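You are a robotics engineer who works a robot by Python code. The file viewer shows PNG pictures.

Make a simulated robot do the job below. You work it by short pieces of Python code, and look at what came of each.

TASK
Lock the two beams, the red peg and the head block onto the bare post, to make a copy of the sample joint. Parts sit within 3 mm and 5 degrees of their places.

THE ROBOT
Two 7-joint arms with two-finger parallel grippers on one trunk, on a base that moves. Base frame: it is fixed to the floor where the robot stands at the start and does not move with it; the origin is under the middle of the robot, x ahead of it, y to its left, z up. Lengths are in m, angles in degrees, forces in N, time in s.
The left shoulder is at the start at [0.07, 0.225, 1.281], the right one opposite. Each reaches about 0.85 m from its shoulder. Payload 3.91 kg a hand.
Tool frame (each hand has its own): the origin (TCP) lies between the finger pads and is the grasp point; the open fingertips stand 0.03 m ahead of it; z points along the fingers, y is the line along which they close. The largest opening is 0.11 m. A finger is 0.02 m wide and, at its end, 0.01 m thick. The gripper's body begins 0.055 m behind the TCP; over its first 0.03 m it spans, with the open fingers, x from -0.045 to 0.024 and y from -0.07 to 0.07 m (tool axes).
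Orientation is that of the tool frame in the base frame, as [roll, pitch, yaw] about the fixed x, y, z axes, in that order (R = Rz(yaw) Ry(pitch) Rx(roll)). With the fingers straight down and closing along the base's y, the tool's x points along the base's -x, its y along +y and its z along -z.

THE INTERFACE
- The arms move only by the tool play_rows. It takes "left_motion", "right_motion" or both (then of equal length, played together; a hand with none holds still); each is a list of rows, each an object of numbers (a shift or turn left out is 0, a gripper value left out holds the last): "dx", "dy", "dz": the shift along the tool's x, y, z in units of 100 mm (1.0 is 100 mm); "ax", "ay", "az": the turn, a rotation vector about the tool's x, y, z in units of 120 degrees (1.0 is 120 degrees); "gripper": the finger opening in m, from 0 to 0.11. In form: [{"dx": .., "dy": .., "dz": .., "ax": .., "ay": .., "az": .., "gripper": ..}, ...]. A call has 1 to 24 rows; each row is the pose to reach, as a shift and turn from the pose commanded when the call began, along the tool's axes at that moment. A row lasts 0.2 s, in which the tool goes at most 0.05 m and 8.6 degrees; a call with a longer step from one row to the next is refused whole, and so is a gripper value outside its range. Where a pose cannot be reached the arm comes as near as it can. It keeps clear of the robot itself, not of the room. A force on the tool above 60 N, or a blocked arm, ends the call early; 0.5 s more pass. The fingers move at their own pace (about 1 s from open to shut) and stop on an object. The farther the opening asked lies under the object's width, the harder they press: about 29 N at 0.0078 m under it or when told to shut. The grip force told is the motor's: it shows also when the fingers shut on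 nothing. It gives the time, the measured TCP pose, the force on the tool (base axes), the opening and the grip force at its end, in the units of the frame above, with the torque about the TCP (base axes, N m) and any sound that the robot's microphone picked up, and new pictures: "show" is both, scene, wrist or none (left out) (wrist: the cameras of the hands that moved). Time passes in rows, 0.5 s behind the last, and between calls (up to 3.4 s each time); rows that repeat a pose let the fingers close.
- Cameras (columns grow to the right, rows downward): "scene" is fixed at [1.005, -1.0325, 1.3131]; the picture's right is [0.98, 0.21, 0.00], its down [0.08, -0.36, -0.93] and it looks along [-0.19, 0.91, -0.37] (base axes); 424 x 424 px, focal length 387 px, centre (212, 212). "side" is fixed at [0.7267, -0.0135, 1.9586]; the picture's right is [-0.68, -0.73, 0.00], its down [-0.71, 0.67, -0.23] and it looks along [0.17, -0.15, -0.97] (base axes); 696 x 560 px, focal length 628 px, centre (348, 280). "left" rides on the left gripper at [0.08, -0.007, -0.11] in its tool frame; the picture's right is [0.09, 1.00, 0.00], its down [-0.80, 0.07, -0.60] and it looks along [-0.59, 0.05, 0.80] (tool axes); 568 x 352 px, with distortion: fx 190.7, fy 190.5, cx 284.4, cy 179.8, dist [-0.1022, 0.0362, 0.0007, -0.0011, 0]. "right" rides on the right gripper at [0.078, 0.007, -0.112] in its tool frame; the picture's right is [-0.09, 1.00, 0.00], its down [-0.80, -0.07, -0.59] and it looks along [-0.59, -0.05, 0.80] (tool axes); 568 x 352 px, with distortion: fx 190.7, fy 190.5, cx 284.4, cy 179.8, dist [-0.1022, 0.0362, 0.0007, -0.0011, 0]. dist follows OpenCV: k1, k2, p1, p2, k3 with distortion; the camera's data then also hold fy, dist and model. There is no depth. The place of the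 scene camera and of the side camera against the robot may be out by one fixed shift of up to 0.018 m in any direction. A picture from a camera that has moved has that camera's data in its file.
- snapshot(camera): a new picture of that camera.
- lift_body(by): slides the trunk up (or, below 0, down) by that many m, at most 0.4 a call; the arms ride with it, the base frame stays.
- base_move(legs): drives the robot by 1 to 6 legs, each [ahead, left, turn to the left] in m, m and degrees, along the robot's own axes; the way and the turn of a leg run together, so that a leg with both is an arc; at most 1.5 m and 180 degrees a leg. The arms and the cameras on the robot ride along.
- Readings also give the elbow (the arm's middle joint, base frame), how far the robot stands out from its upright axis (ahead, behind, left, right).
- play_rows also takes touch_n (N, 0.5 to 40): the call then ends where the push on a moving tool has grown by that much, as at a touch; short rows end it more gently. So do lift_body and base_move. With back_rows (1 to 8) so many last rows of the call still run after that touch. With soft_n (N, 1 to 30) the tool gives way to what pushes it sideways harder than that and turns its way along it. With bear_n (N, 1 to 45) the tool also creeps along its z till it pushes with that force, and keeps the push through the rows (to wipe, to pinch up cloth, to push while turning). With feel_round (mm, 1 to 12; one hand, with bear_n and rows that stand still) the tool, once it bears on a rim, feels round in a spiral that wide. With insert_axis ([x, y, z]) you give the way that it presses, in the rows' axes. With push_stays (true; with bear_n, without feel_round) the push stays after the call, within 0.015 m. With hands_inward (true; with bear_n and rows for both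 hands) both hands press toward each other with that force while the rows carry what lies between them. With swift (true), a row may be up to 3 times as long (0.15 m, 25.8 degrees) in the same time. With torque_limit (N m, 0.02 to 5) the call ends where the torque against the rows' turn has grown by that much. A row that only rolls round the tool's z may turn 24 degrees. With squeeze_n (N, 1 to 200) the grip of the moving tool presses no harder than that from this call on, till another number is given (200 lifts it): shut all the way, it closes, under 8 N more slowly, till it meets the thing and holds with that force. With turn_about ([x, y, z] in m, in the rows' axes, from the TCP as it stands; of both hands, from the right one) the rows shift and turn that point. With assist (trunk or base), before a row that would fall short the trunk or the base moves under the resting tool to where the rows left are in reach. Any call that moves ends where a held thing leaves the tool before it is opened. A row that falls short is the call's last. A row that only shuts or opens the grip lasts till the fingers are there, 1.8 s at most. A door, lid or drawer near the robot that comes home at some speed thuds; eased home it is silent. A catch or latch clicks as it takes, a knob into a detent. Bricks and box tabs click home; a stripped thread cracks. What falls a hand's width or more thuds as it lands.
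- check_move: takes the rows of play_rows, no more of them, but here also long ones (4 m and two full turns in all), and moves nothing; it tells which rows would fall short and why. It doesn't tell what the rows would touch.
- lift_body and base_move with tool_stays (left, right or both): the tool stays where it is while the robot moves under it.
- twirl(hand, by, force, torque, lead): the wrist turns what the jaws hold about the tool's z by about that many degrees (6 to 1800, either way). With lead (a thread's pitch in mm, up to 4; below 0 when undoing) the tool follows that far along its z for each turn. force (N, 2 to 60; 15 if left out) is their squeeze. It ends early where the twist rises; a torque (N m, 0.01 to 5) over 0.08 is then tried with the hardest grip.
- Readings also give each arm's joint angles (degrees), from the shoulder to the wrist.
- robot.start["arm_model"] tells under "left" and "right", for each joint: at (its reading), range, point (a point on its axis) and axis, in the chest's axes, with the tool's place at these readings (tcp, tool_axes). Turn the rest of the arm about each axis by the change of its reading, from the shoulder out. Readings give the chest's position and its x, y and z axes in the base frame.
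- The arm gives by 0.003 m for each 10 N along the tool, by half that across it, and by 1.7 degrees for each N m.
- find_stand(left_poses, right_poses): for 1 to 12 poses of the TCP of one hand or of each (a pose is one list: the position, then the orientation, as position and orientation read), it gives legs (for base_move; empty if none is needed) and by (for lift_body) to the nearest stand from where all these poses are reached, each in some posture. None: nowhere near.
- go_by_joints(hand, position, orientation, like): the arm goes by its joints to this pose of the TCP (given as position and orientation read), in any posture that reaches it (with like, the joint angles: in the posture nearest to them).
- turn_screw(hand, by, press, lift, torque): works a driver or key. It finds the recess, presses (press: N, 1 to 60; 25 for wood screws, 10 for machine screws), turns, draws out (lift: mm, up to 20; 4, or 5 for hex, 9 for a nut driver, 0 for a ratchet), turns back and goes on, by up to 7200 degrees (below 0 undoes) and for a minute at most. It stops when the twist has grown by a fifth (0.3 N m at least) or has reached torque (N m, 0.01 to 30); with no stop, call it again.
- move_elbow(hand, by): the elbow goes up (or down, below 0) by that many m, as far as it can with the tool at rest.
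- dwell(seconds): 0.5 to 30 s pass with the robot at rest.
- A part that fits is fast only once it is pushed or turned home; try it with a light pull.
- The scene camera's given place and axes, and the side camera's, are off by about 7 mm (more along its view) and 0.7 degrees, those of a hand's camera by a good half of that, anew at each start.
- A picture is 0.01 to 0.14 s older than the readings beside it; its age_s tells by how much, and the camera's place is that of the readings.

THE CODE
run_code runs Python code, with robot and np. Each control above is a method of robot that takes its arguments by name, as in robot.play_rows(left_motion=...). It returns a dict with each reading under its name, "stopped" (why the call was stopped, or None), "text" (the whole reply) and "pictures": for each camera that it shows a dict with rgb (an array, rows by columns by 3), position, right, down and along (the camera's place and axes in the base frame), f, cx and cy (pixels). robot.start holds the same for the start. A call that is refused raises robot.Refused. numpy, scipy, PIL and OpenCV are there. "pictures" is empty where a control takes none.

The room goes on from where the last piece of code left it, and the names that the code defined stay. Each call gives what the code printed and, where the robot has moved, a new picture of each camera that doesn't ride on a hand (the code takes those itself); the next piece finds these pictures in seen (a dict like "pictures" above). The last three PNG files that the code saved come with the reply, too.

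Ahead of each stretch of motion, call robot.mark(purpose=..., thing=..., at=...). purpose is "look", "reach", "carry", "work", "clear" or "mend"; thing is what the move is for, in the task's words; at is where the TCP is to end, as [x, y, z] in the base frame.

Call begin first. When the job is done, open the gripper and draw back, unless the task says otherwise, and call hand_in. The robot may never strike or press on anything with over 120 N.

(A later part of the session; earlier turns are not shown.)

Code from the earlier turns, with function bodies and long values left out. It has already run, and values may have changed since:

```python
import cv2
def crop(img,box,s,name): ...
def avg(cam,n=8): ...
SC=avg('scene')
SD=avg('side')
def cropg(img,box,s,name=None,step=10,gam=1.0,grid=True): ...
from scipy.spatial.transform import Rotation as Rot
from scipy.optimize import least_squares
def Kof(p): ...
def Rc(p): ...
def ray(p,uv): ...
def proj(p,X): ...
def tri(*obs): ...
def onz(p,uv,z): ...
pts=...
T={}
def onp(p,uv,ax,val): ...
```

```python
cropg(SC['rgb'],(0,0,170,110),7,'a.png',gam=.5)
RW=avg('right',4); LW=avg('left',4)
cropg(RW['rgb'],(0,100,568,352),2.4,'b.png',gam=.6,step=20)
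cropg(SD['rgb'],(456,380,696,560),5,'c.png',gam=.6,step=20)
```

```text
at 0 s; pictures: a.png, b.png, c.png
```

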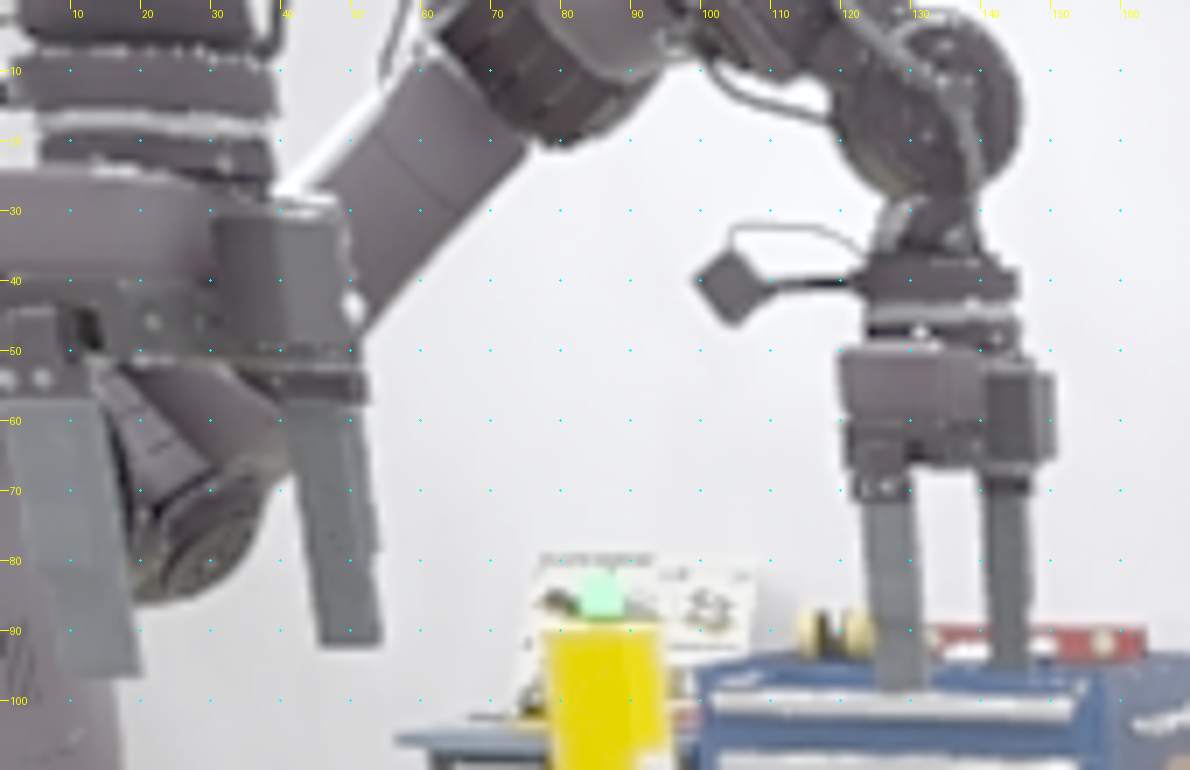

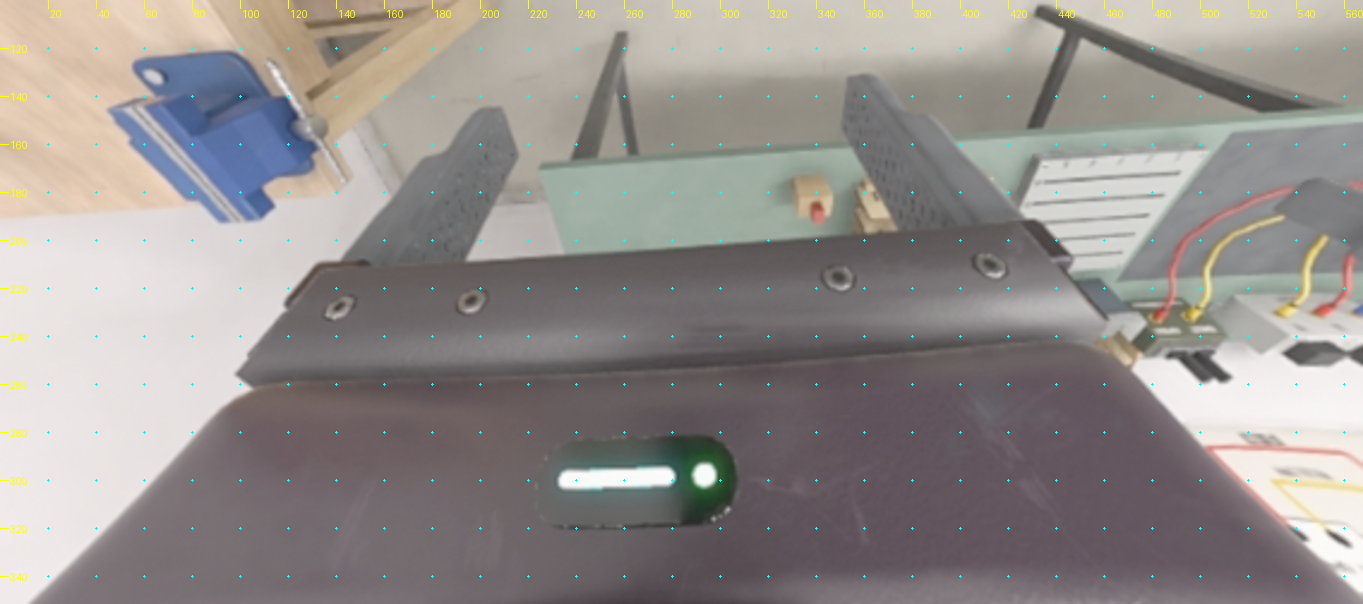

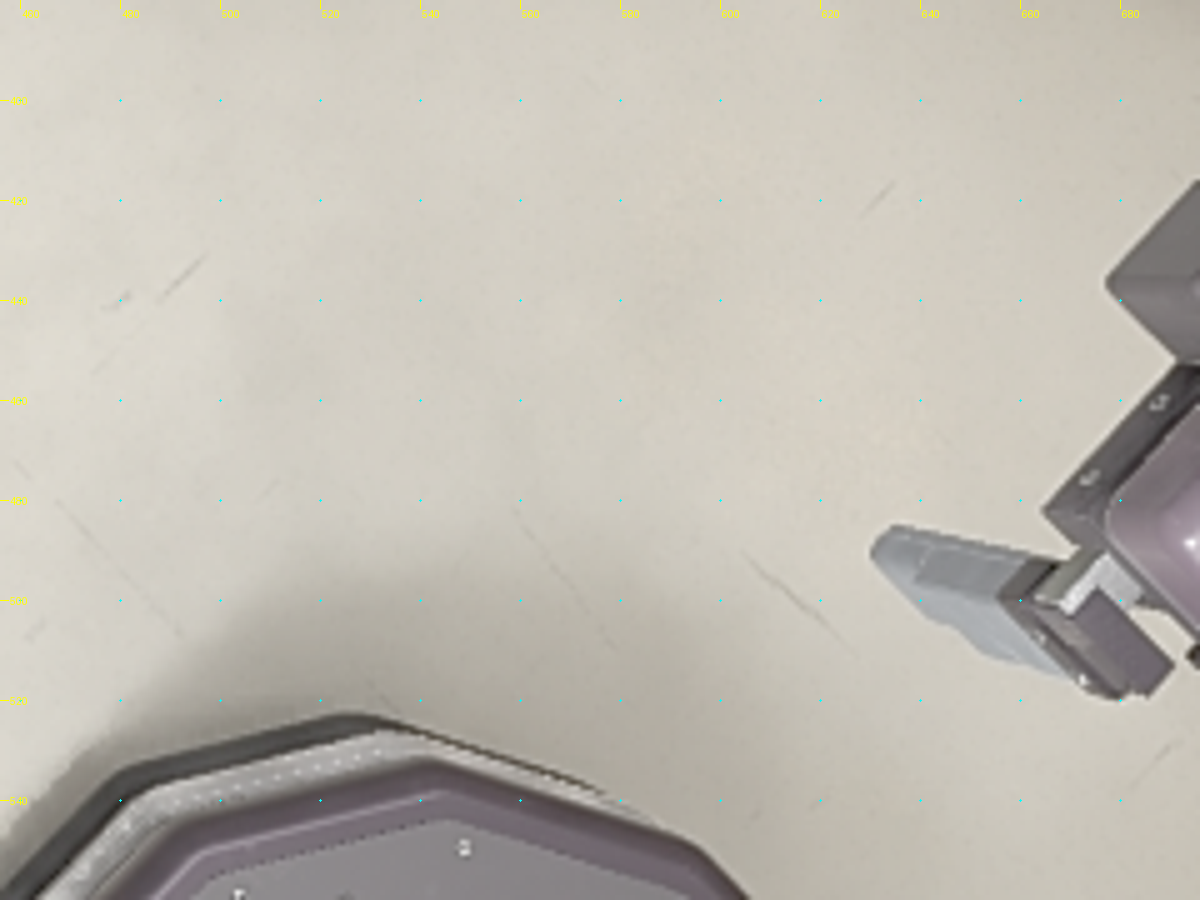

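```python
S=robot.start
def pose(r,h): return np.array(r[h+'_position']),Rot.from_euler('xyz',r[h+'_orientation'],degrees=True).as_matrix()
for h in ['left','right']:
    p,R=pose(S,h)
    for q in [(0.01,-0.065,0.03),(-0.01,-0.055,0.03),(0.01,0.055,0.03),(-0.01,0.065,0.03),(0.08,0,-.11)]:
        print(h,q,proj(SC,p+R@q),proj(SD,p+R@q))
p,R=pose(S,'right')
for q in [(0.01,-0.055,0.03),(-0.01,-0.055,0.03),(0.01,0.055,0.03),(-0.01,0.055,0.03)]: print(q,proj(RW,p+R@q))
print('peg',proj(RW,T['peg']),'corner',proj(RW,T['tablecorner']))
print('base front',onz(SD,(526,523),.25),onz(SD,(480,534),.25),onz(SD,(575,538),.25))
print('bench leg',onz(SD,(553,268),0), tri((SD,(660,182)),(RW,(144,175))), tri((SD,(641,153)),(RW,(138,181))))
print(onp(SC,(99,40),1,.1067),onp(SC,(104.5,46.5),1,.1067),onp(SC,(104.5,35),1,.1067),onp(SC,(146,15),1,.1132),onp(SC,(119,15),1,.1132),onp(SC,(150.7,53),1,.13),onp(SC,(150.7,66),1,.13))
AM=S['arm_model']
def fk(h,q,full=False):
    m=AM[h]; R=np.eye(3); t=np.zeros(3); pts=[];axs=[]
    for i in range(7):
        a=np.array(m['axis'][i]); a=a/np.linalg.norm(a); pt=np.array(m['point'][i])
        pts.append(R@pt+t); axs.append(R@a)
        Ri=cv2.Rodrigues(a*np.radians(q[i]-m['at'][i]))[0]
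        t=t+R@(pt-Ri@pt); R=R@Ri
    p=R@np.array(m['tcp'])+t; Rt=R@np.array(m['tool_axes']).T
    return (p,Rt,np.array(pts),np.array(axs)) if full else (p,Rt)
print(fk('right',AM['right']['at'],True))
```

```text
left (0.01, -0.065, 0.03) [[128.352  100.5349]] [[428.3281 597.8056]]
left (-0.01, -0.055, 0.03) [[136.214  100.3626]] [[409.2582 590.1687]]
left (0.01, 0.055, 0.03) [[143.6382  96.7854]] [[349.2908 680.4595]]
left (-0.01, 0.065, 0.03) [[150.737   96.6445]] [[329.9138 672.3923]]
left (0.08, 0, -0.11) [[111.2925  48.3893]] [[451.8996 762.2812]]
right (0.01, -0.065, 0.03) [[ 15.7185 100.4148]] [[715.704 426.723]]
right (-0.01, -0.055, 0.03) [[ 27.5416 100.1288]] [[696.1891 419.6292]]
right (0.01, 0.055, 0.03) [[50.2023 95.2275]] [[645.5877 503.6511]]
right (-0.01, 0.065, 0.03) [[60.3992 95.0061]] [[625.7196 496.1699]]
right (0.08, 0, -0.11) [[-5.5908 27.3821]] [[822.3087 539.1942]]
(0.01, -0.055, 0.03) [[218.136  151.6802]]
(-0.01, -0.055, 0.03) [[224.4191 171.2782]]
(0.01, 0.055, 0.03) [[350.3435 141.2807]]
(-0.01, 0.055, 0.03) [[347.8615 162.2006]]
peg [[338.2011 193.8941]] corner [[222.7515 174.1421]]
base front [ 0.2384 -0.181   0.25  ] [ 0.3004 -0.076   0.25  ] [ 0.1284 -0.246   0.25  ]
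bench leg [ 0.6379 -0.8323  0.    ] (array([ 0.6571, -0.704 ,  0.9125]), array([0.0011, 0.0011])) (array([ 0.7099, -0.7692,  0.8651]), array([0.0131, 0.0131]))
[0.4276 0.1067 1.3631] [0.443  0.1067 1.3456] [0.4464 0.1067 1.3762] [0.5743 0.1132 1.4261] [0.4934 0.1132 1.4277] [0.5759 0.13   1.3279] [0.5737 0.13   1.2923]
(array([ 0.443 , -0.2479, -0.0123]), array([[-1.    , -0.0001,  0.0077],
       [-0.0001,  1.    , -0.0005],
       [-0.0077, -0.0005, -1.    ]]), array([[ 0.0647, -0.1541,  0.0006],
       [ 0.0647, -0.2241,  0.0006],
       [ 0.0919, -0.2742,  0.0703],
       [ 0.1722, -0.3801,  0.2341],
       [ 0.3998, -0.2077,  0.2254],
       [ 0.4416, -0.2478,  0.1777],
       [ 0.442 , -0.2478,  0.1227]]), array([[ 0.    , -1.    ,  0.0007],
       [-0.9314,  0.0003,  0.3639],
       [ 0.3023, -0.5562,  0.7741],
       [-0.4535,  0.6304,  0.63  ],
       [ 0.4543, -0.4446,  0.772 ],
       [ 0.6952,  0.7188,  0.0049],
       [ 0.0077, -0.0005, -1.    ]]))
at 0 s; pictures: none, as the robot has not moved
```

```python
def Rd(yaw,tilt=0):  # tool down, tool x at azimuth yaw; tilt>0: fingers point toward tool x side
    return Rot.from_euler('z',yaw,degrees=True).as_matrix()@Rot.from_euler('y',-tilt,degrees=True).as_matrix()@np.diag([1.,-1,-1])
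def eul(R): return list(Rot.from_matrix(R).as_euler('xyz',degrees=True))
PO={'dpick':([1.14,-.43,.84],180),'dpre':([.835,-.18,.9],0),'dhome':([.955,-.18,.9],0),
'opick':([1.085,-.36,.84],180),'opre':([1.0,-.37,.92],90),'ohome':([1.0,-.24,.92],90),
'ppick':([.825,-.088,.89],90),'phome':([1.0,-.133,.955],90),'hpick':([1.165,-.21,.835],90),'hhome':([1.0,-.18,1.0],90)}
L=[list(p)+[float(a) for a in eul(Rd(y))] for p,y in PO.values()]
print(robot.find_stand(right_poses=L)['text'])
print(robot.find_stand(left_poses=L)['text'])
def ik(h,p,R,q0,w=0.0):
    rg=np.array(AM[h]['range'],float); q=np.clip(np.array(q0,float),rg[:,0],rg[:,1])
    for it in range(80):
        pp,RR,pts,axs=fk(h,q,True)
        e=np.r_[p-pp,0.3*cv2.Rodrigues(R@RR.T)[0].ravel()]
        if np.linalg.norm(e)<2e-4: return q,True
        J=np.vstack([np.cross(axs,pp-pts).T,0.3*axs.T])
        for k in range(2):
            dq=np.degrees(J.T@np.linalg.solve(J@J.T+1e-4*np.eye(6),e))
            blk=((q<=rg[:,0])&(dq<0))|((q>=rg[:,1])&(dq>0))
            if not blk.any(): break
            J[:,blk]=0
        m=np.abs(dq).max()
        if m>20: dq*=20/m
        q=np.clip(q+dq,rg[:,0],rg[:,1])
    return q,False
rng=np.random.default_rng(0)
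def sols(h,p,R,n=30):
    rg=np.array(AM[h]['range'],float); out=[]
    for i in range(n):
        q,ok=ik(h,p,R,rng.uniform(rg[:,0],rg[:,1]))
        if ok: out.append(q)
    return np.array(out)
import time; t0=time.time()
ch=np.array([.53,-.1,1.15])
for k,(p,y) in PO.items():
    s=sols('right',np.array(p)-ch,Rd(y),40)
    print(k,len(s))
    if len(s):
        for q in s[np.argsort(s[:,0])][::max(1,len(s)//6)]: print('   ',q.round(0),(fk('right',q,True)[2][3]+ch).round(2))
print(time.time()-t0)
```

```text
legs: [[0.6, -0.075, 0.0], [0.0, 0.0, 15.0]]
by: 0.0
legs: [[0.525, -0.3, 0.0], [0.0, 0.0, -30.0]]
by: 0.0
dpick 9
    [  39.    8.    4.   68.   12. -109.  -20.] [ 0.8  -0.37  0.93]
    [ 86.  32. -94.  45. -84.   2. 102.] [ 0.86 -0.47  1.13]
    [  88.  -10.   98.   46.   83.    4. -125.] [ 0.89 -0.29  1.14]
    [  95.   -9.  116.   51.   73.   20. -134.] [ 0.89 -0.29  1.17]
    [ 103.   -6.  134.   58.   58.   33. -146.] [ 0.89 -0.31  1.21]
    [ 104.   28. -137.   57.  -61.   32.  122.] [ 0.86 -0.45  1.2 ]
    [ 108.   26. -147.   61.  -52.   37.  130.] [ 0.86 -0.44  1.22]
    [ 109.   -3.  147.   63.   44.   40. -158.] [ 0.88 -0.32  1.23]
    [ 109.   -3.  147.   63.   44.   40. -158.] [ 0.88 -0.32  1.23]
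dpre 9
    [100.  31. -97. 132. -83.   6.  11.] [ 0.86 -0.46  1.2 ]
    [101.  31. -98. 132. -82.   6.  11.] [ 0.86 -0.46  1.2 ]
    [102.  31. -98. 132. -82.   6.  11.] [ 0.86 -0.46  1.2 ]
    [102.  31. -98. 132. -81.   6.  11.] [ 0.86 -0.46  1.2 ]
    [ 109.   30. -105.  133.  -75.    9.   12.] [ 0.85 -0.46  1.23]
    [ 111.   30. -107.  133.  -73.    9.   12.] [ 0.85 -0.46  1.24]
    [ 126.   24. -121.  135.  -57.   14.   16.] [ 0.83 -0.43  1.31]
    [ 144.   10. -138.  136.  -31.   19.   22.] [ 0.78 -0.36  1.39]
    [ 155.   -3. -147.  137.  -12.   20.   27.] [ 0.74 -0.3   1.41]
dhome 4
    [ 99.  29. -98. 107. -84.   7. -12.] [ 0.86 -0.45  1.19]
    [100.  29. -99. 107. -83.   7. -12.] [ 0.86 -0.45  1.2 ]
    [ 103.   28. -103.  108.  -80.    9.  -11.] [ 0.86 -0.45  1.21]
    [ 108.   27. -108.  108.  -75.   12.  -10.] [ 0.86 -0.44  1.23]
opick 7
    [ 86.  40. -93.  73. -84.  -1. 123.] [ 0.84 -0.5   1.14]
    [  90.   39. -100.   74.  -81.    3.  125.] [ 0.84 -0.5   1.15]
    [  94.   39. -106.   75.  -78.    6.  126.] [ 0.84 -0.5   1.16]
    [ 106.   35. -128.   79.  -64.   18.  134.] [ 0.84 -0.48  1.21]
    [ 108.   34. -131.   80.  -62.   20.  136.] [ 0.84 -0.48  1.22]
    [ 112.  -22.  138.   82.   53.   25. -150.] [ 0.86 -0.22  1.24]
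    [ 112.  -21.  139.   82.   52.   26. -150.] [ 0.86 -0.23  1.25]
opre 5
    [ -48.  137.   38.  106.  -62.   23. -125.] [ 0.77 -0.52  1.29]
    [ -44.  141.   31.  107.  -56.   26. -122.] [ 0.77 -0.5   1.31]
    [ -39.  147.   23.  108.  -46.   29. -118.] [ 0.77 -0.48  1.34]
    [ -39.  147.   23.  108.  -46.   29. -118.] [ 0.77 -0.48  1.34]
    [ 109.   53. -109.  102.  -84.   10. -132.] [ 0.78 -0.55  1.21]
ohome 3
    [ 104.   35. -102.  101.  -84.   11. -115.] [ 0.84 -0.48  1.21]
    [ 104.   35. -102.  101.  -84.   11. -115.] [ 0.84 -0.48  1.21]
    [ 112.   33. -113.  102.  -76.   16. -113.] [ 0.84 -0.47  1.24]
ppick 9
    [ 97.  12. -95. 121. -83.   4. -71.] [ 0.89 -0.36  1.19]
    [ 97.  12. -95. 121. -83.   4. -71.] [ 0.89 -0.36  1.19]
    [ 98.  12. -95. 121. -83.   5. -71.] [ 0.89 -0.36  1.19]
    [ 98.  12. -96. 121. -82.   5. -71.] [ 0.89 -0.36  1.19]
    [ 105.   11. -102.  122.  -74.    8.  -69.] [ 0.88 -0.36  1.23]
    [ 142.   -7. -129.  126.  -26.   22.  -54.] [ 0.78 -0.27  1.38]
    [ 144.   -8. -130.  126.  -24.   22.  -53.] [ 0.78 -0.27  1.38]
    [ 144.   -8. -130.  126.  -24.   22.  -53.] [ 0.78 -0.27  1.38]
    [ 157.  -19. -138.  126.   -2.   24.  -45.] [ 0.72 -0.21  1.4 ]
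phome 9
    [ 108.   17. -101.   92.  -84.   17. -106.] [ 0.87 -0.39  1.24]
    [ 108.   17. -101.   92.  -84.   17. -106.] [ 0.87 -0.39  1.24]
    [ 108.   17. -101.   92.  -84.   17. -106.] [ 0.87 -0.39  1.24]
    [ 116.   15. -110.   94.  -75.   24. -103.] [ 0.86 -0.38  1.27]
    [ 119.   14. -115.   95.  -71.   27. -101.] [ 0.86 -0.38  1.29]
    [ 121.   13. -117.   95.  -68.   28. -100.] [ 0.85 -0.38  1.3 ]
    [ 123.   13. -120.   96.  -65.   30.  -98.] [ 0.85 -0.37  1.3 ]
    [ 133.    6. -133.   99.  -47.   37.  -90.] [ 0.82 -0.34  1.35]
    [ 142.   -3. -146.  101.  -24.   42.  -78.] [ 0.79 -0.3   1.38]
hpick 19
    [  45.   -8.  -10.   59.    6. -104.   97.] [ 0.82 -0.28  0.95]
    [  47.   -7.  -17.   55.   32. -105.   76.] [ 0.83 -0.28  0.96]
    [ 61.  -6.   6.  31. -77. -99. 169.] [ 0.87 -0.3   1.02]
    [  87.   -1. -102.   24.  -83.    9. -154.] [ 0.89 -0.3   1.13]
    [  94.    0. -124.   37.  -71.   29. -140.] [ 0.89 -0.31  1.16]
    [102. -21. 147.  48.  53.  42. -35.] [ 0.88 -0.23  1.19]
    [ 103.   -2. -147.   51.  -47.   44. -117.] [ 0.89 -0.3   1.2 ]
hhome 8
    [ 118.   24. -105.   96.  -83.   25. -109.] [ 0.85 -0.43  1.28]
    [ 118.   24. -106.   96.  -83.   25. -109.] [ 0.85 -0.43  1.28]
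    [ 119.   23. -107.   97.  -82.   26. -109.] [ 0.84 -0.43  1.28]
    [ 127.   21. -118.   99.  -72.   32. -105.] [ 0.83 -0.41  1.32]
    [ 134.   18. -126.  101.  -62.   37. -101.] [ 0.81 -0.4   1.34]
    [ 136.   16. -129.  101.  -58.   39. -100.] [ 0.81 -0.39  1.35]
    [ 148.    6. -147.  105.  -31.   46.  -86.] [ 0.77 -0.34  1.4 ]
    [ 148.    5. -147.  105.  -30.   46.  -86.] [ 0.77 -0.34  1.4 ]
5.620013952255249
at 0 s; pictures: scene, side
```

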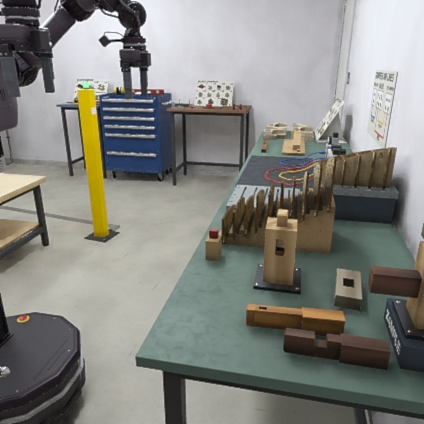

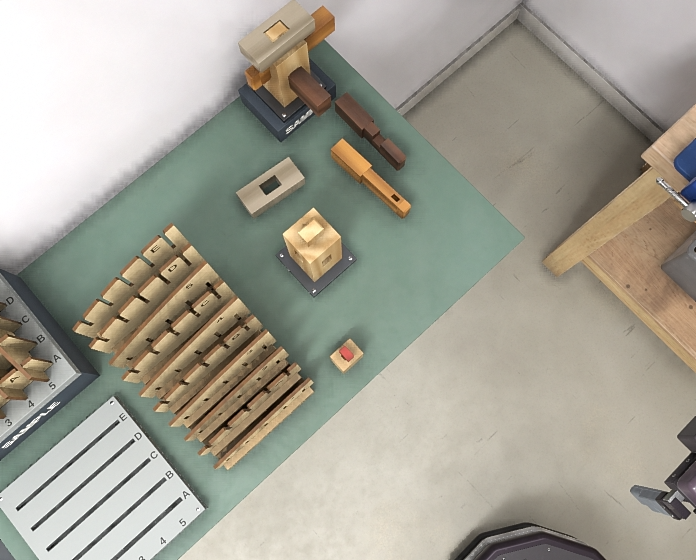

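```python
print('column',onp(SC,(5,330),1,0.0),onp(SC,(0,295),1,0.0),'chest',onp(SC,(18,120),1,0.0),onp(SC,(0,131),1,0.0),'basefront',onp(SC,(85,365),1,0.05))
print('slat',tri((SC,(333,160)),(SD,(170,226))), tri((SC,(222.5,219)),(SD,(313,380))))
for y in (0.0,0.1,0.2): print(y,onp(SC,(330,157),1,y))
def best(h,p,R,q0):
    rg=np.array(AM[h]['range'],float)
    def f(q):
        pp,RR=fk(h,q); m=np.minimum(q-rg[:,0],rg[:,1]-q)
        return np.r_[1000*(p-pp),300*cv2.Rodrigues(R@RR.T)[0].ravel(),2*np.exp(-m/12)]
    s=least_squares(f,np.clip(q0,rg[:,0]+1,rg[:,1]-1),bounds=(rg[:,0],rg[:,1]),max_nfev=40,x_scale=30)
    q=s.x; return q,np.linalg.norm(s.fun[:6]),np.minimum(q-rg[:,0],rg[:,1]-q).min()
PR={'dhov':([1.11,-.43,1.0],180),'dpick':([1.14,-.43,.84],180),'dpre':([.835,-.18,.9],0),'dhome':([.955,-.18,.9],0),
'opick':([1.095,-.36,.85],0),'opre':([1.0,-.38,.93],270),'ohome':([1.0,-.26,.93],270),
'hpick':([1.165,-.21,.835],264),'hhome':([1.0,-.18,1.03],270)}
for ch in [(.55,-.05,1.18),(.55,-.05,1.1),(.57,0.03,1.05),(.55,-.12,1.15)]:
    print(ch)
    for br,q0 in (('cur',[-40,135,30,100,-60,30,0]),('std',[110,25,-115,90,-60,20,0])):
        o=[]
        for k,(p,y) in PR.items():
            q0[6]={180:125,0:-20,270:55,264:50}[y]
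            q,e,m=best('right',np.array(p)-ch,Rd(y),np.array(q0,float)); o.append(f'{k}:{e:.0f}/{m:.0f}')
        print('  ',br,' '.join(o))
```

```text
column [-0.0326  0.      0.3352] [-0.0174  0.      0.4967] chest [0.1936 0.     1.1419] [0.1237 0.     1.1067] basefront [0.2568 0.05   0.1723]
slat (array([ 1.1117, -0.0178,  1.0727]), array([0.0041, 0.0041])) (array([ 0.8225, -0.0219,  0.884 ]), array([0., 0.]))
0.0 [1.1014 0.     1.0743]
0.1 [1.1107 0.1    1.0512]
0.2 [1.1201 0.2    1.028 ]
(0.55, -0.05, 1.18)
   cur dhov:0/5 dpick:23/0 dpre:0/2 dhome:0/0 opick:0/0 opre:0/18 ohome:0/7 hpick:100/0 hhome:0/0
   std dhov:0/8 dpick:0/18 dpre:0/4 dhome:0/21 opick:0/17 opre:0/10 ohome:0/17 hpick:0/19 hhome:0/19
(0.55, -0.05, 1.1)
   cur dhov:0/0 dpick:0/0 dpre:0/0 dhome:0/2 opick:0/5 opre:0/14 ohome:0/7 hpick:74/0 hhome:13/0
   std dhov:0/2 dpick:0/13 dpre:0/0 dhome:0/21 opick:0/14 opre:0/6 ohome:0/14 hpick:0/17 hhome:0/17
(0.57, 0.03, 1.05)
   cur dhov:6/0 dpick:0/5 dpre:25/0 dhome:0/12 opick:0/11 opre:0/13 ohome:0/11 hpick:23/0 hhome:0/0
   std dhov:32/0 dpick:0/7 dpre:25/0 dhome:0/13 opick:0/8 opre:23/0 ohome:0/5 hpick:0/14 hhome:0/8
(0.55, -0.12, 1.15)
   cur dhov:0/1 dpick:21/0 dpre:28/0 dhome:38/0 opick:9/0 opre:0/12 ohome:0/0 hpick:122/0 hhome:43/0
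   std dhov:0/9 dpick:0/17 dpre:0/9 dhome:0/23 opick:0/18 opre:0/13 ohome:0/19 hpick:0/18 hhome:0/19
at 0 s; pictures: none, as the robot has not moved
```

```python
V={}   # stored views
def grab(tag,r,cams=('right','left','scene','side'),n=6):
    for c in cams:
        p=avg(c,n)
        p['hands']={h:pose(r,h) for h in ('left','right')}; p['cam']=c
        p['grip']={h:r[h+'_grip_width'] for h in ('left','right')}
        V[tag,c]=p
grab('0',S)
robot.mark(purpose='reach',thing='dark beam',at=[0.984,-0.35,1.264])
r=robot.base_move(legs=[[0.53,-0.10,0]])
print(r['text'])
grab('1',r)
cropg(V['1','right']['rgb'],(170,0,420,220),5,'a.png',gam=.8)
cropg(V['1','left']['rgb'],(0,0,568,230),2.5,'b.png',gam=.8,step=20)
```

```text
time: 4.2
left_position: [1.0654, 0.0054, 1.2309]
left_orientation: [179.9, 0.0, 179.5]
left_ft_force: [-0.2, 0.2, -0.3]
left_ft_torque: [0.02, 0.0, 0.03]
left_grip_width: 0.1101
left_grasp_force: 0.0
left_joint angles: [134.8, 13.7, -123.3, 75.8, -83.8, 46.3, 141.5]
left_elbow: [0.8159, 0.1738, 1.4814]
right_position: [0.9734, -0.3563, 1.2645]
right_orientation: [179.9, 0.0, 179.4]
right_ft_force: [-0.7, -0.3, 0.4]
right_ft_torque: [0.02, -0.02, -0.04]
right_grip_width: 0.1098
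right_grasp_force: 0.0
right_joint angles: [-21.5, 146.1, 40.7, 100.9, -81.9, 50.3, 135.9]
right_elbow: [0.6999, -0.4854, 1.5139]
trunk travel left (down, up): [-0.776, 0.164]
robot x, y, heading: [0.5273, -0.1018, -0.5]
stands out: [0.591, 0.265, 0.359, 0.462]
chest position: [0.5297, -0.1027, 1.2804]
chest axes: [[0.9999, -0.0109, -0.0033], [0.0109, 0.9999, 0.0005], [0.0033, -0.0006, 1.0]]
at 4 s; pictures: scene, side, a.png, b.png
```

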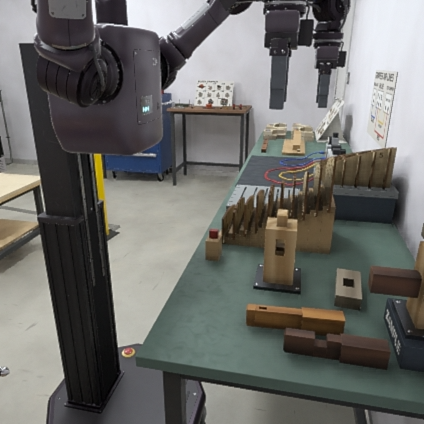

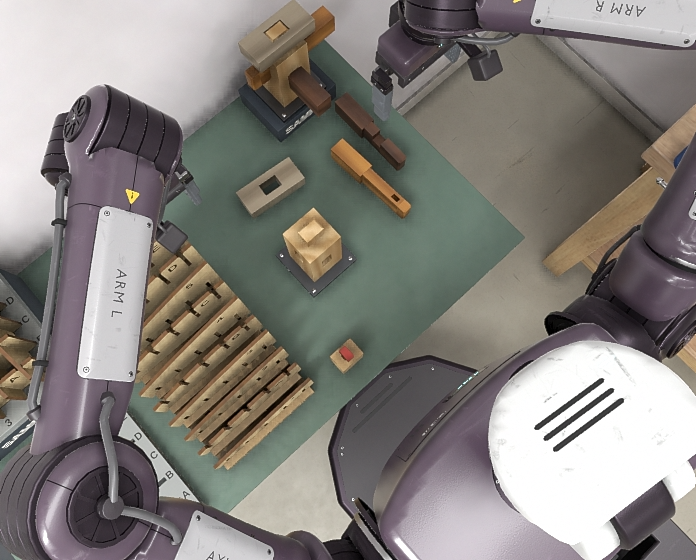

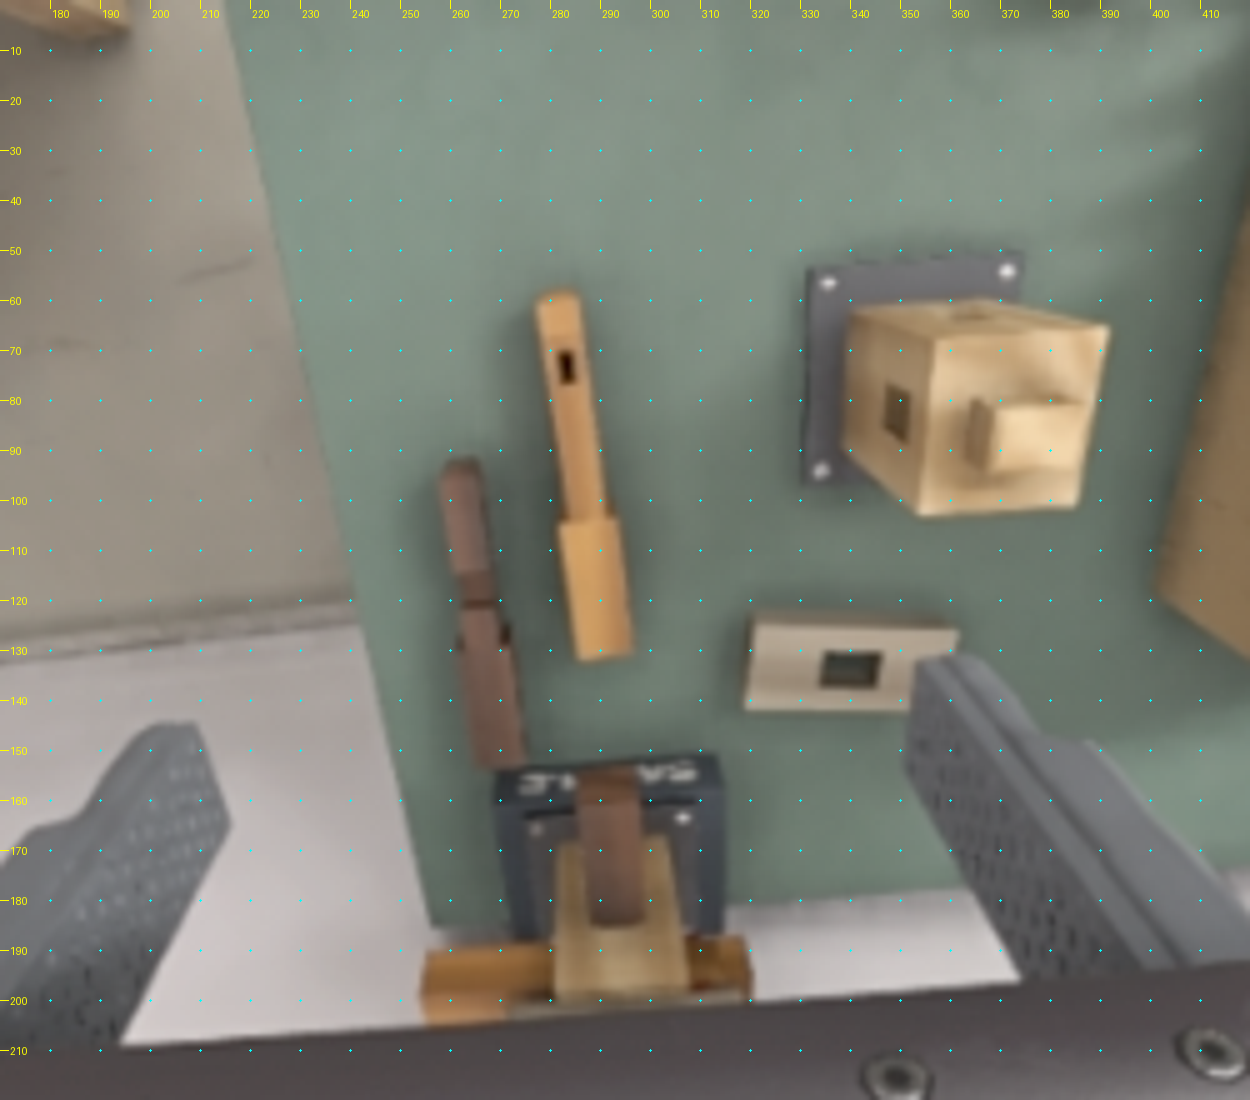

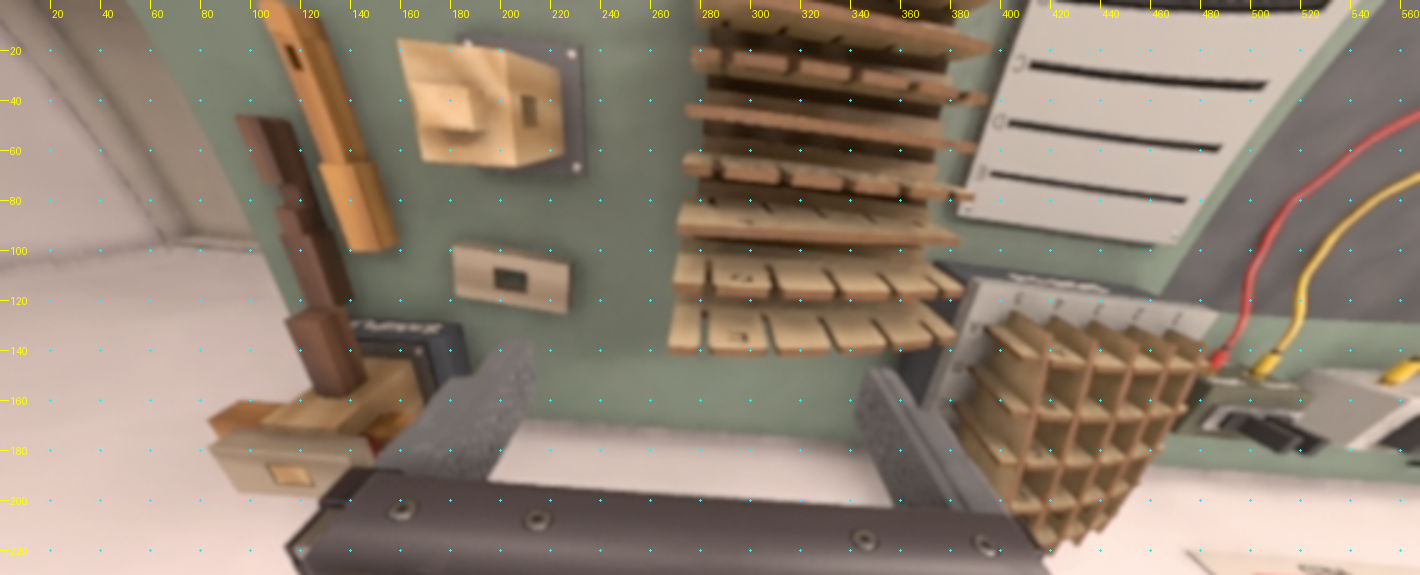

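```python
R1=r
cropg(V['1','scene']['rgb'],(250,0,360,120),9,'a.png',gam=.6)
cropg(V['1','side']['rgb'],(355,0,515,135),7,'b.png',gam=.6)
cropg(V['1','left']['rgb'],(75,0,245,205),6,'c.png',gam=.8)
```

```text
at 4 s; pictures: a.png, b.png, c.png
```

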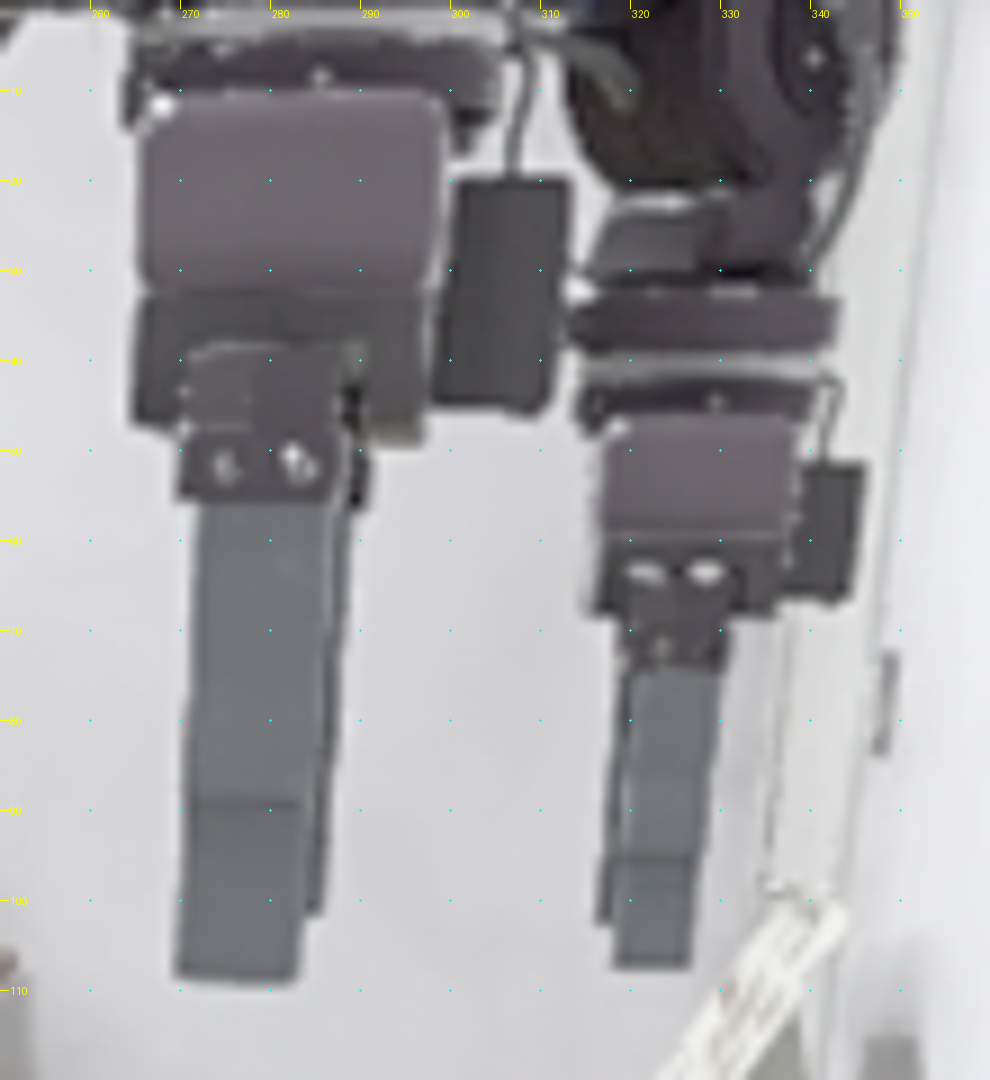

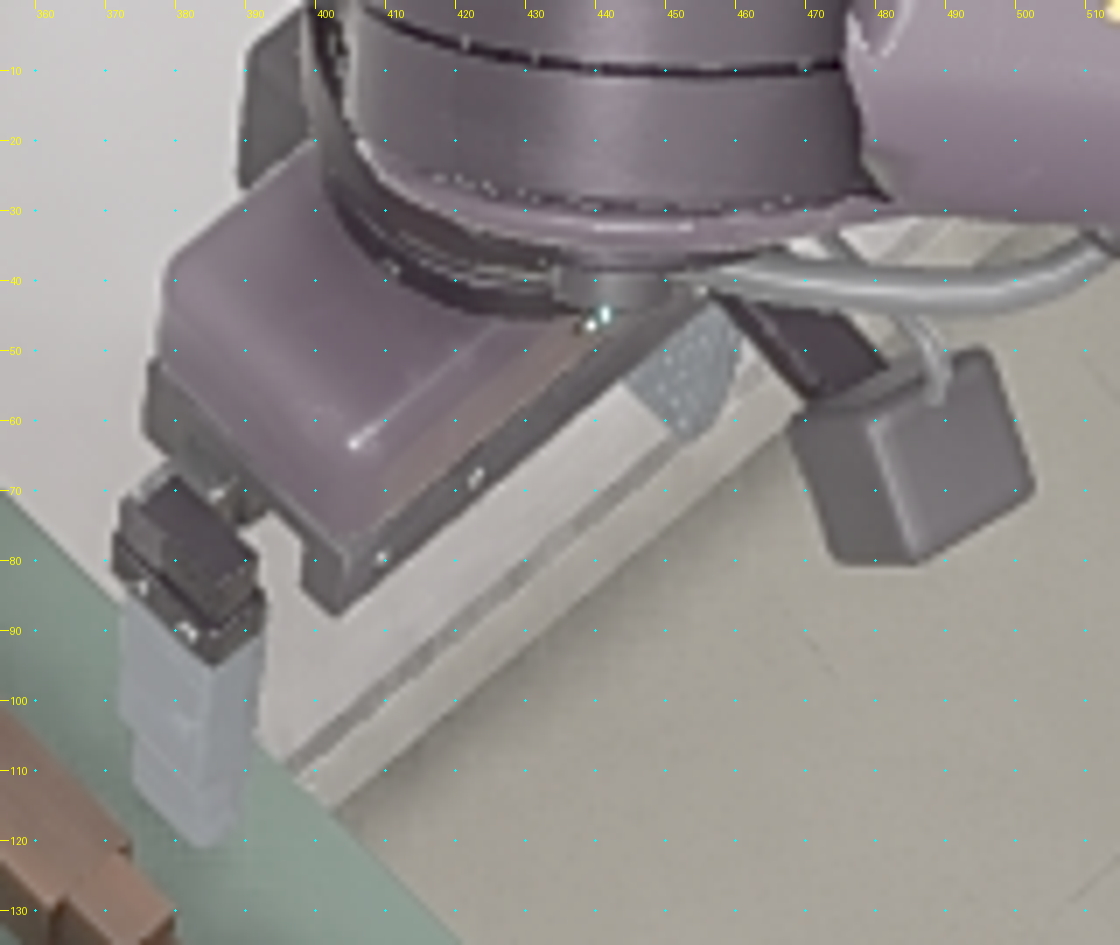

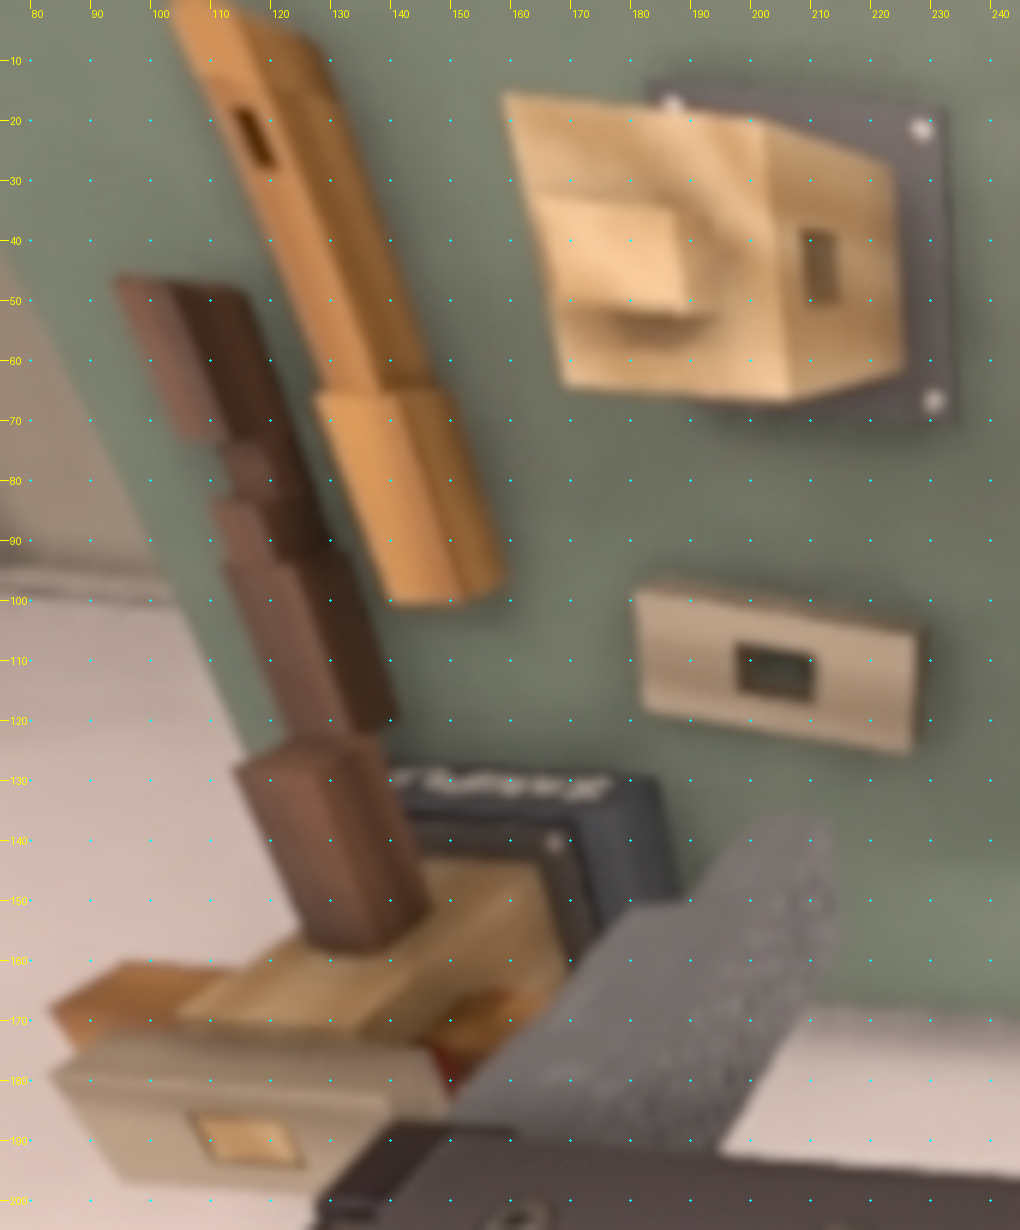

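```python
import copy
PAR={};PRI={}
def addp(n,v,s): PAR[n]=float(v); PRI[n]=(float(v),float(s))
for c,st,sr in (('scene',.008,.012),('side',.008,.012),('right',.003,.007),('left',.003,.007)):
    for i in range(3): addp(f'{c}_t{i}',0,st); addp(f'{c}_r{i}',0,sr)
    addp(f'{c}_f',0,.002)
for i in range(3): addp(f'sh{i}',0,.010)
addp('zt',.795,.05)
for n,(x,y,a) in dict(post=(1.000,-.175,-.5),dark=(1.121,-.424,178.6),orange=(1.054,-.356,182.2),head=(1.161,-.205,-6),samp=(1.283,-.358,-.5)).items():
    addp(n+'_x',x,.05);addp(n+'_y',y,.05);addp(n+'_a',np.radians(a),.2)
for n,v in dict(pw=.035,ph=.152,tx=.012,ty=.018,th=.028,plw=.055,plh=.008,bl=.08,bw=.016,bh=.04,tw=.010,dl=.10,ol=.11,n0=.0235,n1=.0465,nd=.02,h0=.069,h1=.085,hw=.0045,
   mw=.011,mx0=.063,mx1=.105,my0=.083,my1=.125,hx=.027,hy=.062,hh=.03,hhx=.0125,hhy=.0185,sz=.05,fo=.064,fi=.057,fz=.03,fw=.01).items(): addp(n,v,.004)
PRI['fz']=(.03,.0005)
def box(x0,x1,y0,y1,z0,z1): return np.array([[x0,y0,z0],[x1,y1,z1]])
def rect(pts): return [(pts[i],pts[(i+1)%4]) for i in range(4)]
def bedges(b):
    (x0,y0,z0),(x1,y1,z1)=b
    lo=[(x0,y0,z0),(x1,y0,z0),(x1,y1,z0),(x0,y1,z0)]; hi=[(x,y,z1) for x,y,_ in lo]
    return rect(lo)+rect(hi)+list(zip(lo,hi))
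def shape(n,P):
    g=type('g',(),P)
    if n in('post','samp'):
        B=[box(-g.pw,g.pw,-g.pw,g.pw,g.plh,g.ph),box(-g.plw,g.plw,-g.plw,g.plw,0,g.plh)]
        E=bedges(B[0])+bedges(B[1])[4:8]
        if n=='post':
            B.append(box(-g.tx,g.tx,-g.ty,g.ty,g.ph,g.ph+g.th)); E+=bedges(B[2])
            for s in(-1,1):
                E+=rect([(s*g.pw,-g.mw,g.mx0),(s*g.pw,g.mw,g.mx0),(s*g.pw,g.mw,g.mx1),(s*g.pw,-g.mw,g.mx1)])
                E+=rect([(-g.mw,s*g.pw,g.my0),(g.mw,s*g.pw,g.my0),(g.mw,s*g.pw,g.my1),(-g.mw,s*g.pw,g.my1)])
        else:
            zx=(g.mx0+g.mx1)/2; zy=(g.my0+g.my1)/2
            B+=[box(-g.pw-g.bl,-g.pw,-g.bw,g.bw,zx-g.bh/2,zx+g.bh/2),box(-g.bw,g.bw,-g.pw-g.bl,-g.pw,zy-g.bh/2,zy+g.bh/2),box(-g.hx,g.hx,-g.hy,g.hy,g.ph,g.ph+g.hh)]
            for b in B[2:]: E+=bedges(b)
            B.append(box(-g.tw,g.tw,g.pw,g.ol-g.pw,zy-g.bh/2,zy+g.bh/2))
    elif n in('dark','orange'):  # origin: shoulder, bottom; +x toward the tip
        B=[box(-g.bl,0,-g.bw,g.bw,0,g.bh)]; e=bedges(B[0]); E=[e[i] for i in range(12) if i not in(1,5)]
        if n=='dark':
            B+=[box(0,g.n0,-g.tw,g.tw,0,g.bh),box(g.n0,g.n1,-g.tw,g.tw,0,g.bh-g.nd),box(g.n1,g.dl,-g.tw,g.tw,0,g.bh)]
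            for s in(-g.tw,g.tw):
                E+=[((0,s,0),(g.dl-.008,s,0)),((0,s,g.bh),(g.n0,s,g.bh)),((g.n1,s,g.bh),(g.dl-.008,s,g.bh)),((g.n0,s,g.bh-g.nd),(g.n1,s,g.bh-g.nd)),((g.n0,s,g.bh-g.nd),(g.n0,s,g.bh)),((g.n1,s,g.bh-g.nd),(g.n1,s,g.bh))]
            for x in(g.n0,g.n1): E+=[((x,-g.tw,g.bh),(x,g.tw,g.bh))]
        else:
            B+=[box(0,g.ol,-g.tw,g.tw,0,g.bh)]
            for s in(-g.tw,g.tw):
                for z in(0,g.bh): E+=[((0,s,z),(.09,s,z))]
            E+=rect([(g.h0,-g.hw,g.bh),(g.h1,-g.hw,g.bh),(g.h1,g.hw,g.bh),(g.h0,g.hw,g.bh)])
    elif n=='head':
        B=[box(-g.hx,g.hx,-g.hy,g.hy,0,g.hh)]; E=bedges(B[0])+rect([(-g.hhx,-g.hhy,g.hh),(g.hhx,-g.hhy,g.hh),(g.hhx,g.hhy,g.hh),(-g.hhx,g.hhy,g.hh)])
    elif n=='peg':  # origin: under the head
        B=[box(-g.gx,g.gx,-g.gy,g.gy,0,g.gh),box(-g.gsx,g.gsx,-g.gsy,g.gsy,-g.gl,0)]; E=bedges(B[0])+bedges(B[1])[8:]
    elif n=='hold':
        B=[box(-g.ox,g.ox,-g.oy,g.oy,0,g.oh)]; E=bedges(B[0])
    return B,np.array(E,float)
addp('hold_x',.823,.05);addp('hold_y',-.088,.05);addp('hold_a',-.01,.2)
addp('peg_x',.823,.05);addp('peg_y',-.088,.05);addp('peg_a',-.01,.2)
for n,v in dict(ox=.018,oy=.024,oh=.058,gx=.012,gy=.007,gh=.022,gsx=.004,gsy=.007,gl=.045).items(): addp(n,v,.004)
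def rv(v): return cv2.Rodrigues(np.array(v,float))[0]
def opose(inst,P,view):
    if inst+'_hand' in META:   # held: pose in the tool frame
        h,p0,R0=META[inst+'_hand']; p,R=hpose(view,h,P)
        return p+R@(p0+np.array([P[f'{inst}_t{i}'] for i in range(3)])),R@rv([P[f'{inst}_r{i}'] for i in range(3)])@R0
    z=P['zt']+{'samp':P['sz'],'peg':P['oh']}.get(inst,0)+P.get(inst+'_z',0)
    return np.array([P[inst+'_x'],P[inst+'_y'],z]),rv([0,0,P[inst+'_a']])@rv([P.get(inst+'_rx',0),P.get(inst+'_ry',0),0])
META={}
def hpose(view,h,P):
    p,R=V[view]['hands'][h]; k=f'n{view[0]}{h}'
    if k+'t0' in P: return p+np.array([P[f'{k}t{i}'] for i in range(3)]),rv([P[f'{k}r{i}'] for i in range(3)])@R
    return p,R
MOUNT={}
for h in('left','right'):
    ts=[];Rs=[]
    for t in '01':
        v=V[t,h]; p,R=v['hands'][h]; ts.append(R.T@(v['position']-p)); Rs.append(R.T@Rc(v))
    print(h,ts,np.degrees(Rot.from_matrix(Rs[0]@Rs[1].T).as_rotvec()))
    MOUNT[h]=(np.mean(ts,0),Rot.from_matrix(Rs).mean().as_matrix())
print(R1['right_orientation'],R1['right_position'])
```

```text
left [array([ 0.0797, -0.0065, -0.1097]), array([ 0.0793, -0.0074, -0.1108])] [-0.1441 -0.09   -0.1724]
right [array([ 0.0799,  0.0071, -0.1116]), array([ 0.0791,  0.0057, -0.1112])] [-0.0156 -0.0329 -0.0848]
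[179.9, 0.0, 179.4] [0.9734, -0.3563, 1.2645]
at 4 s; pictures: none, as the robot has not moved
```

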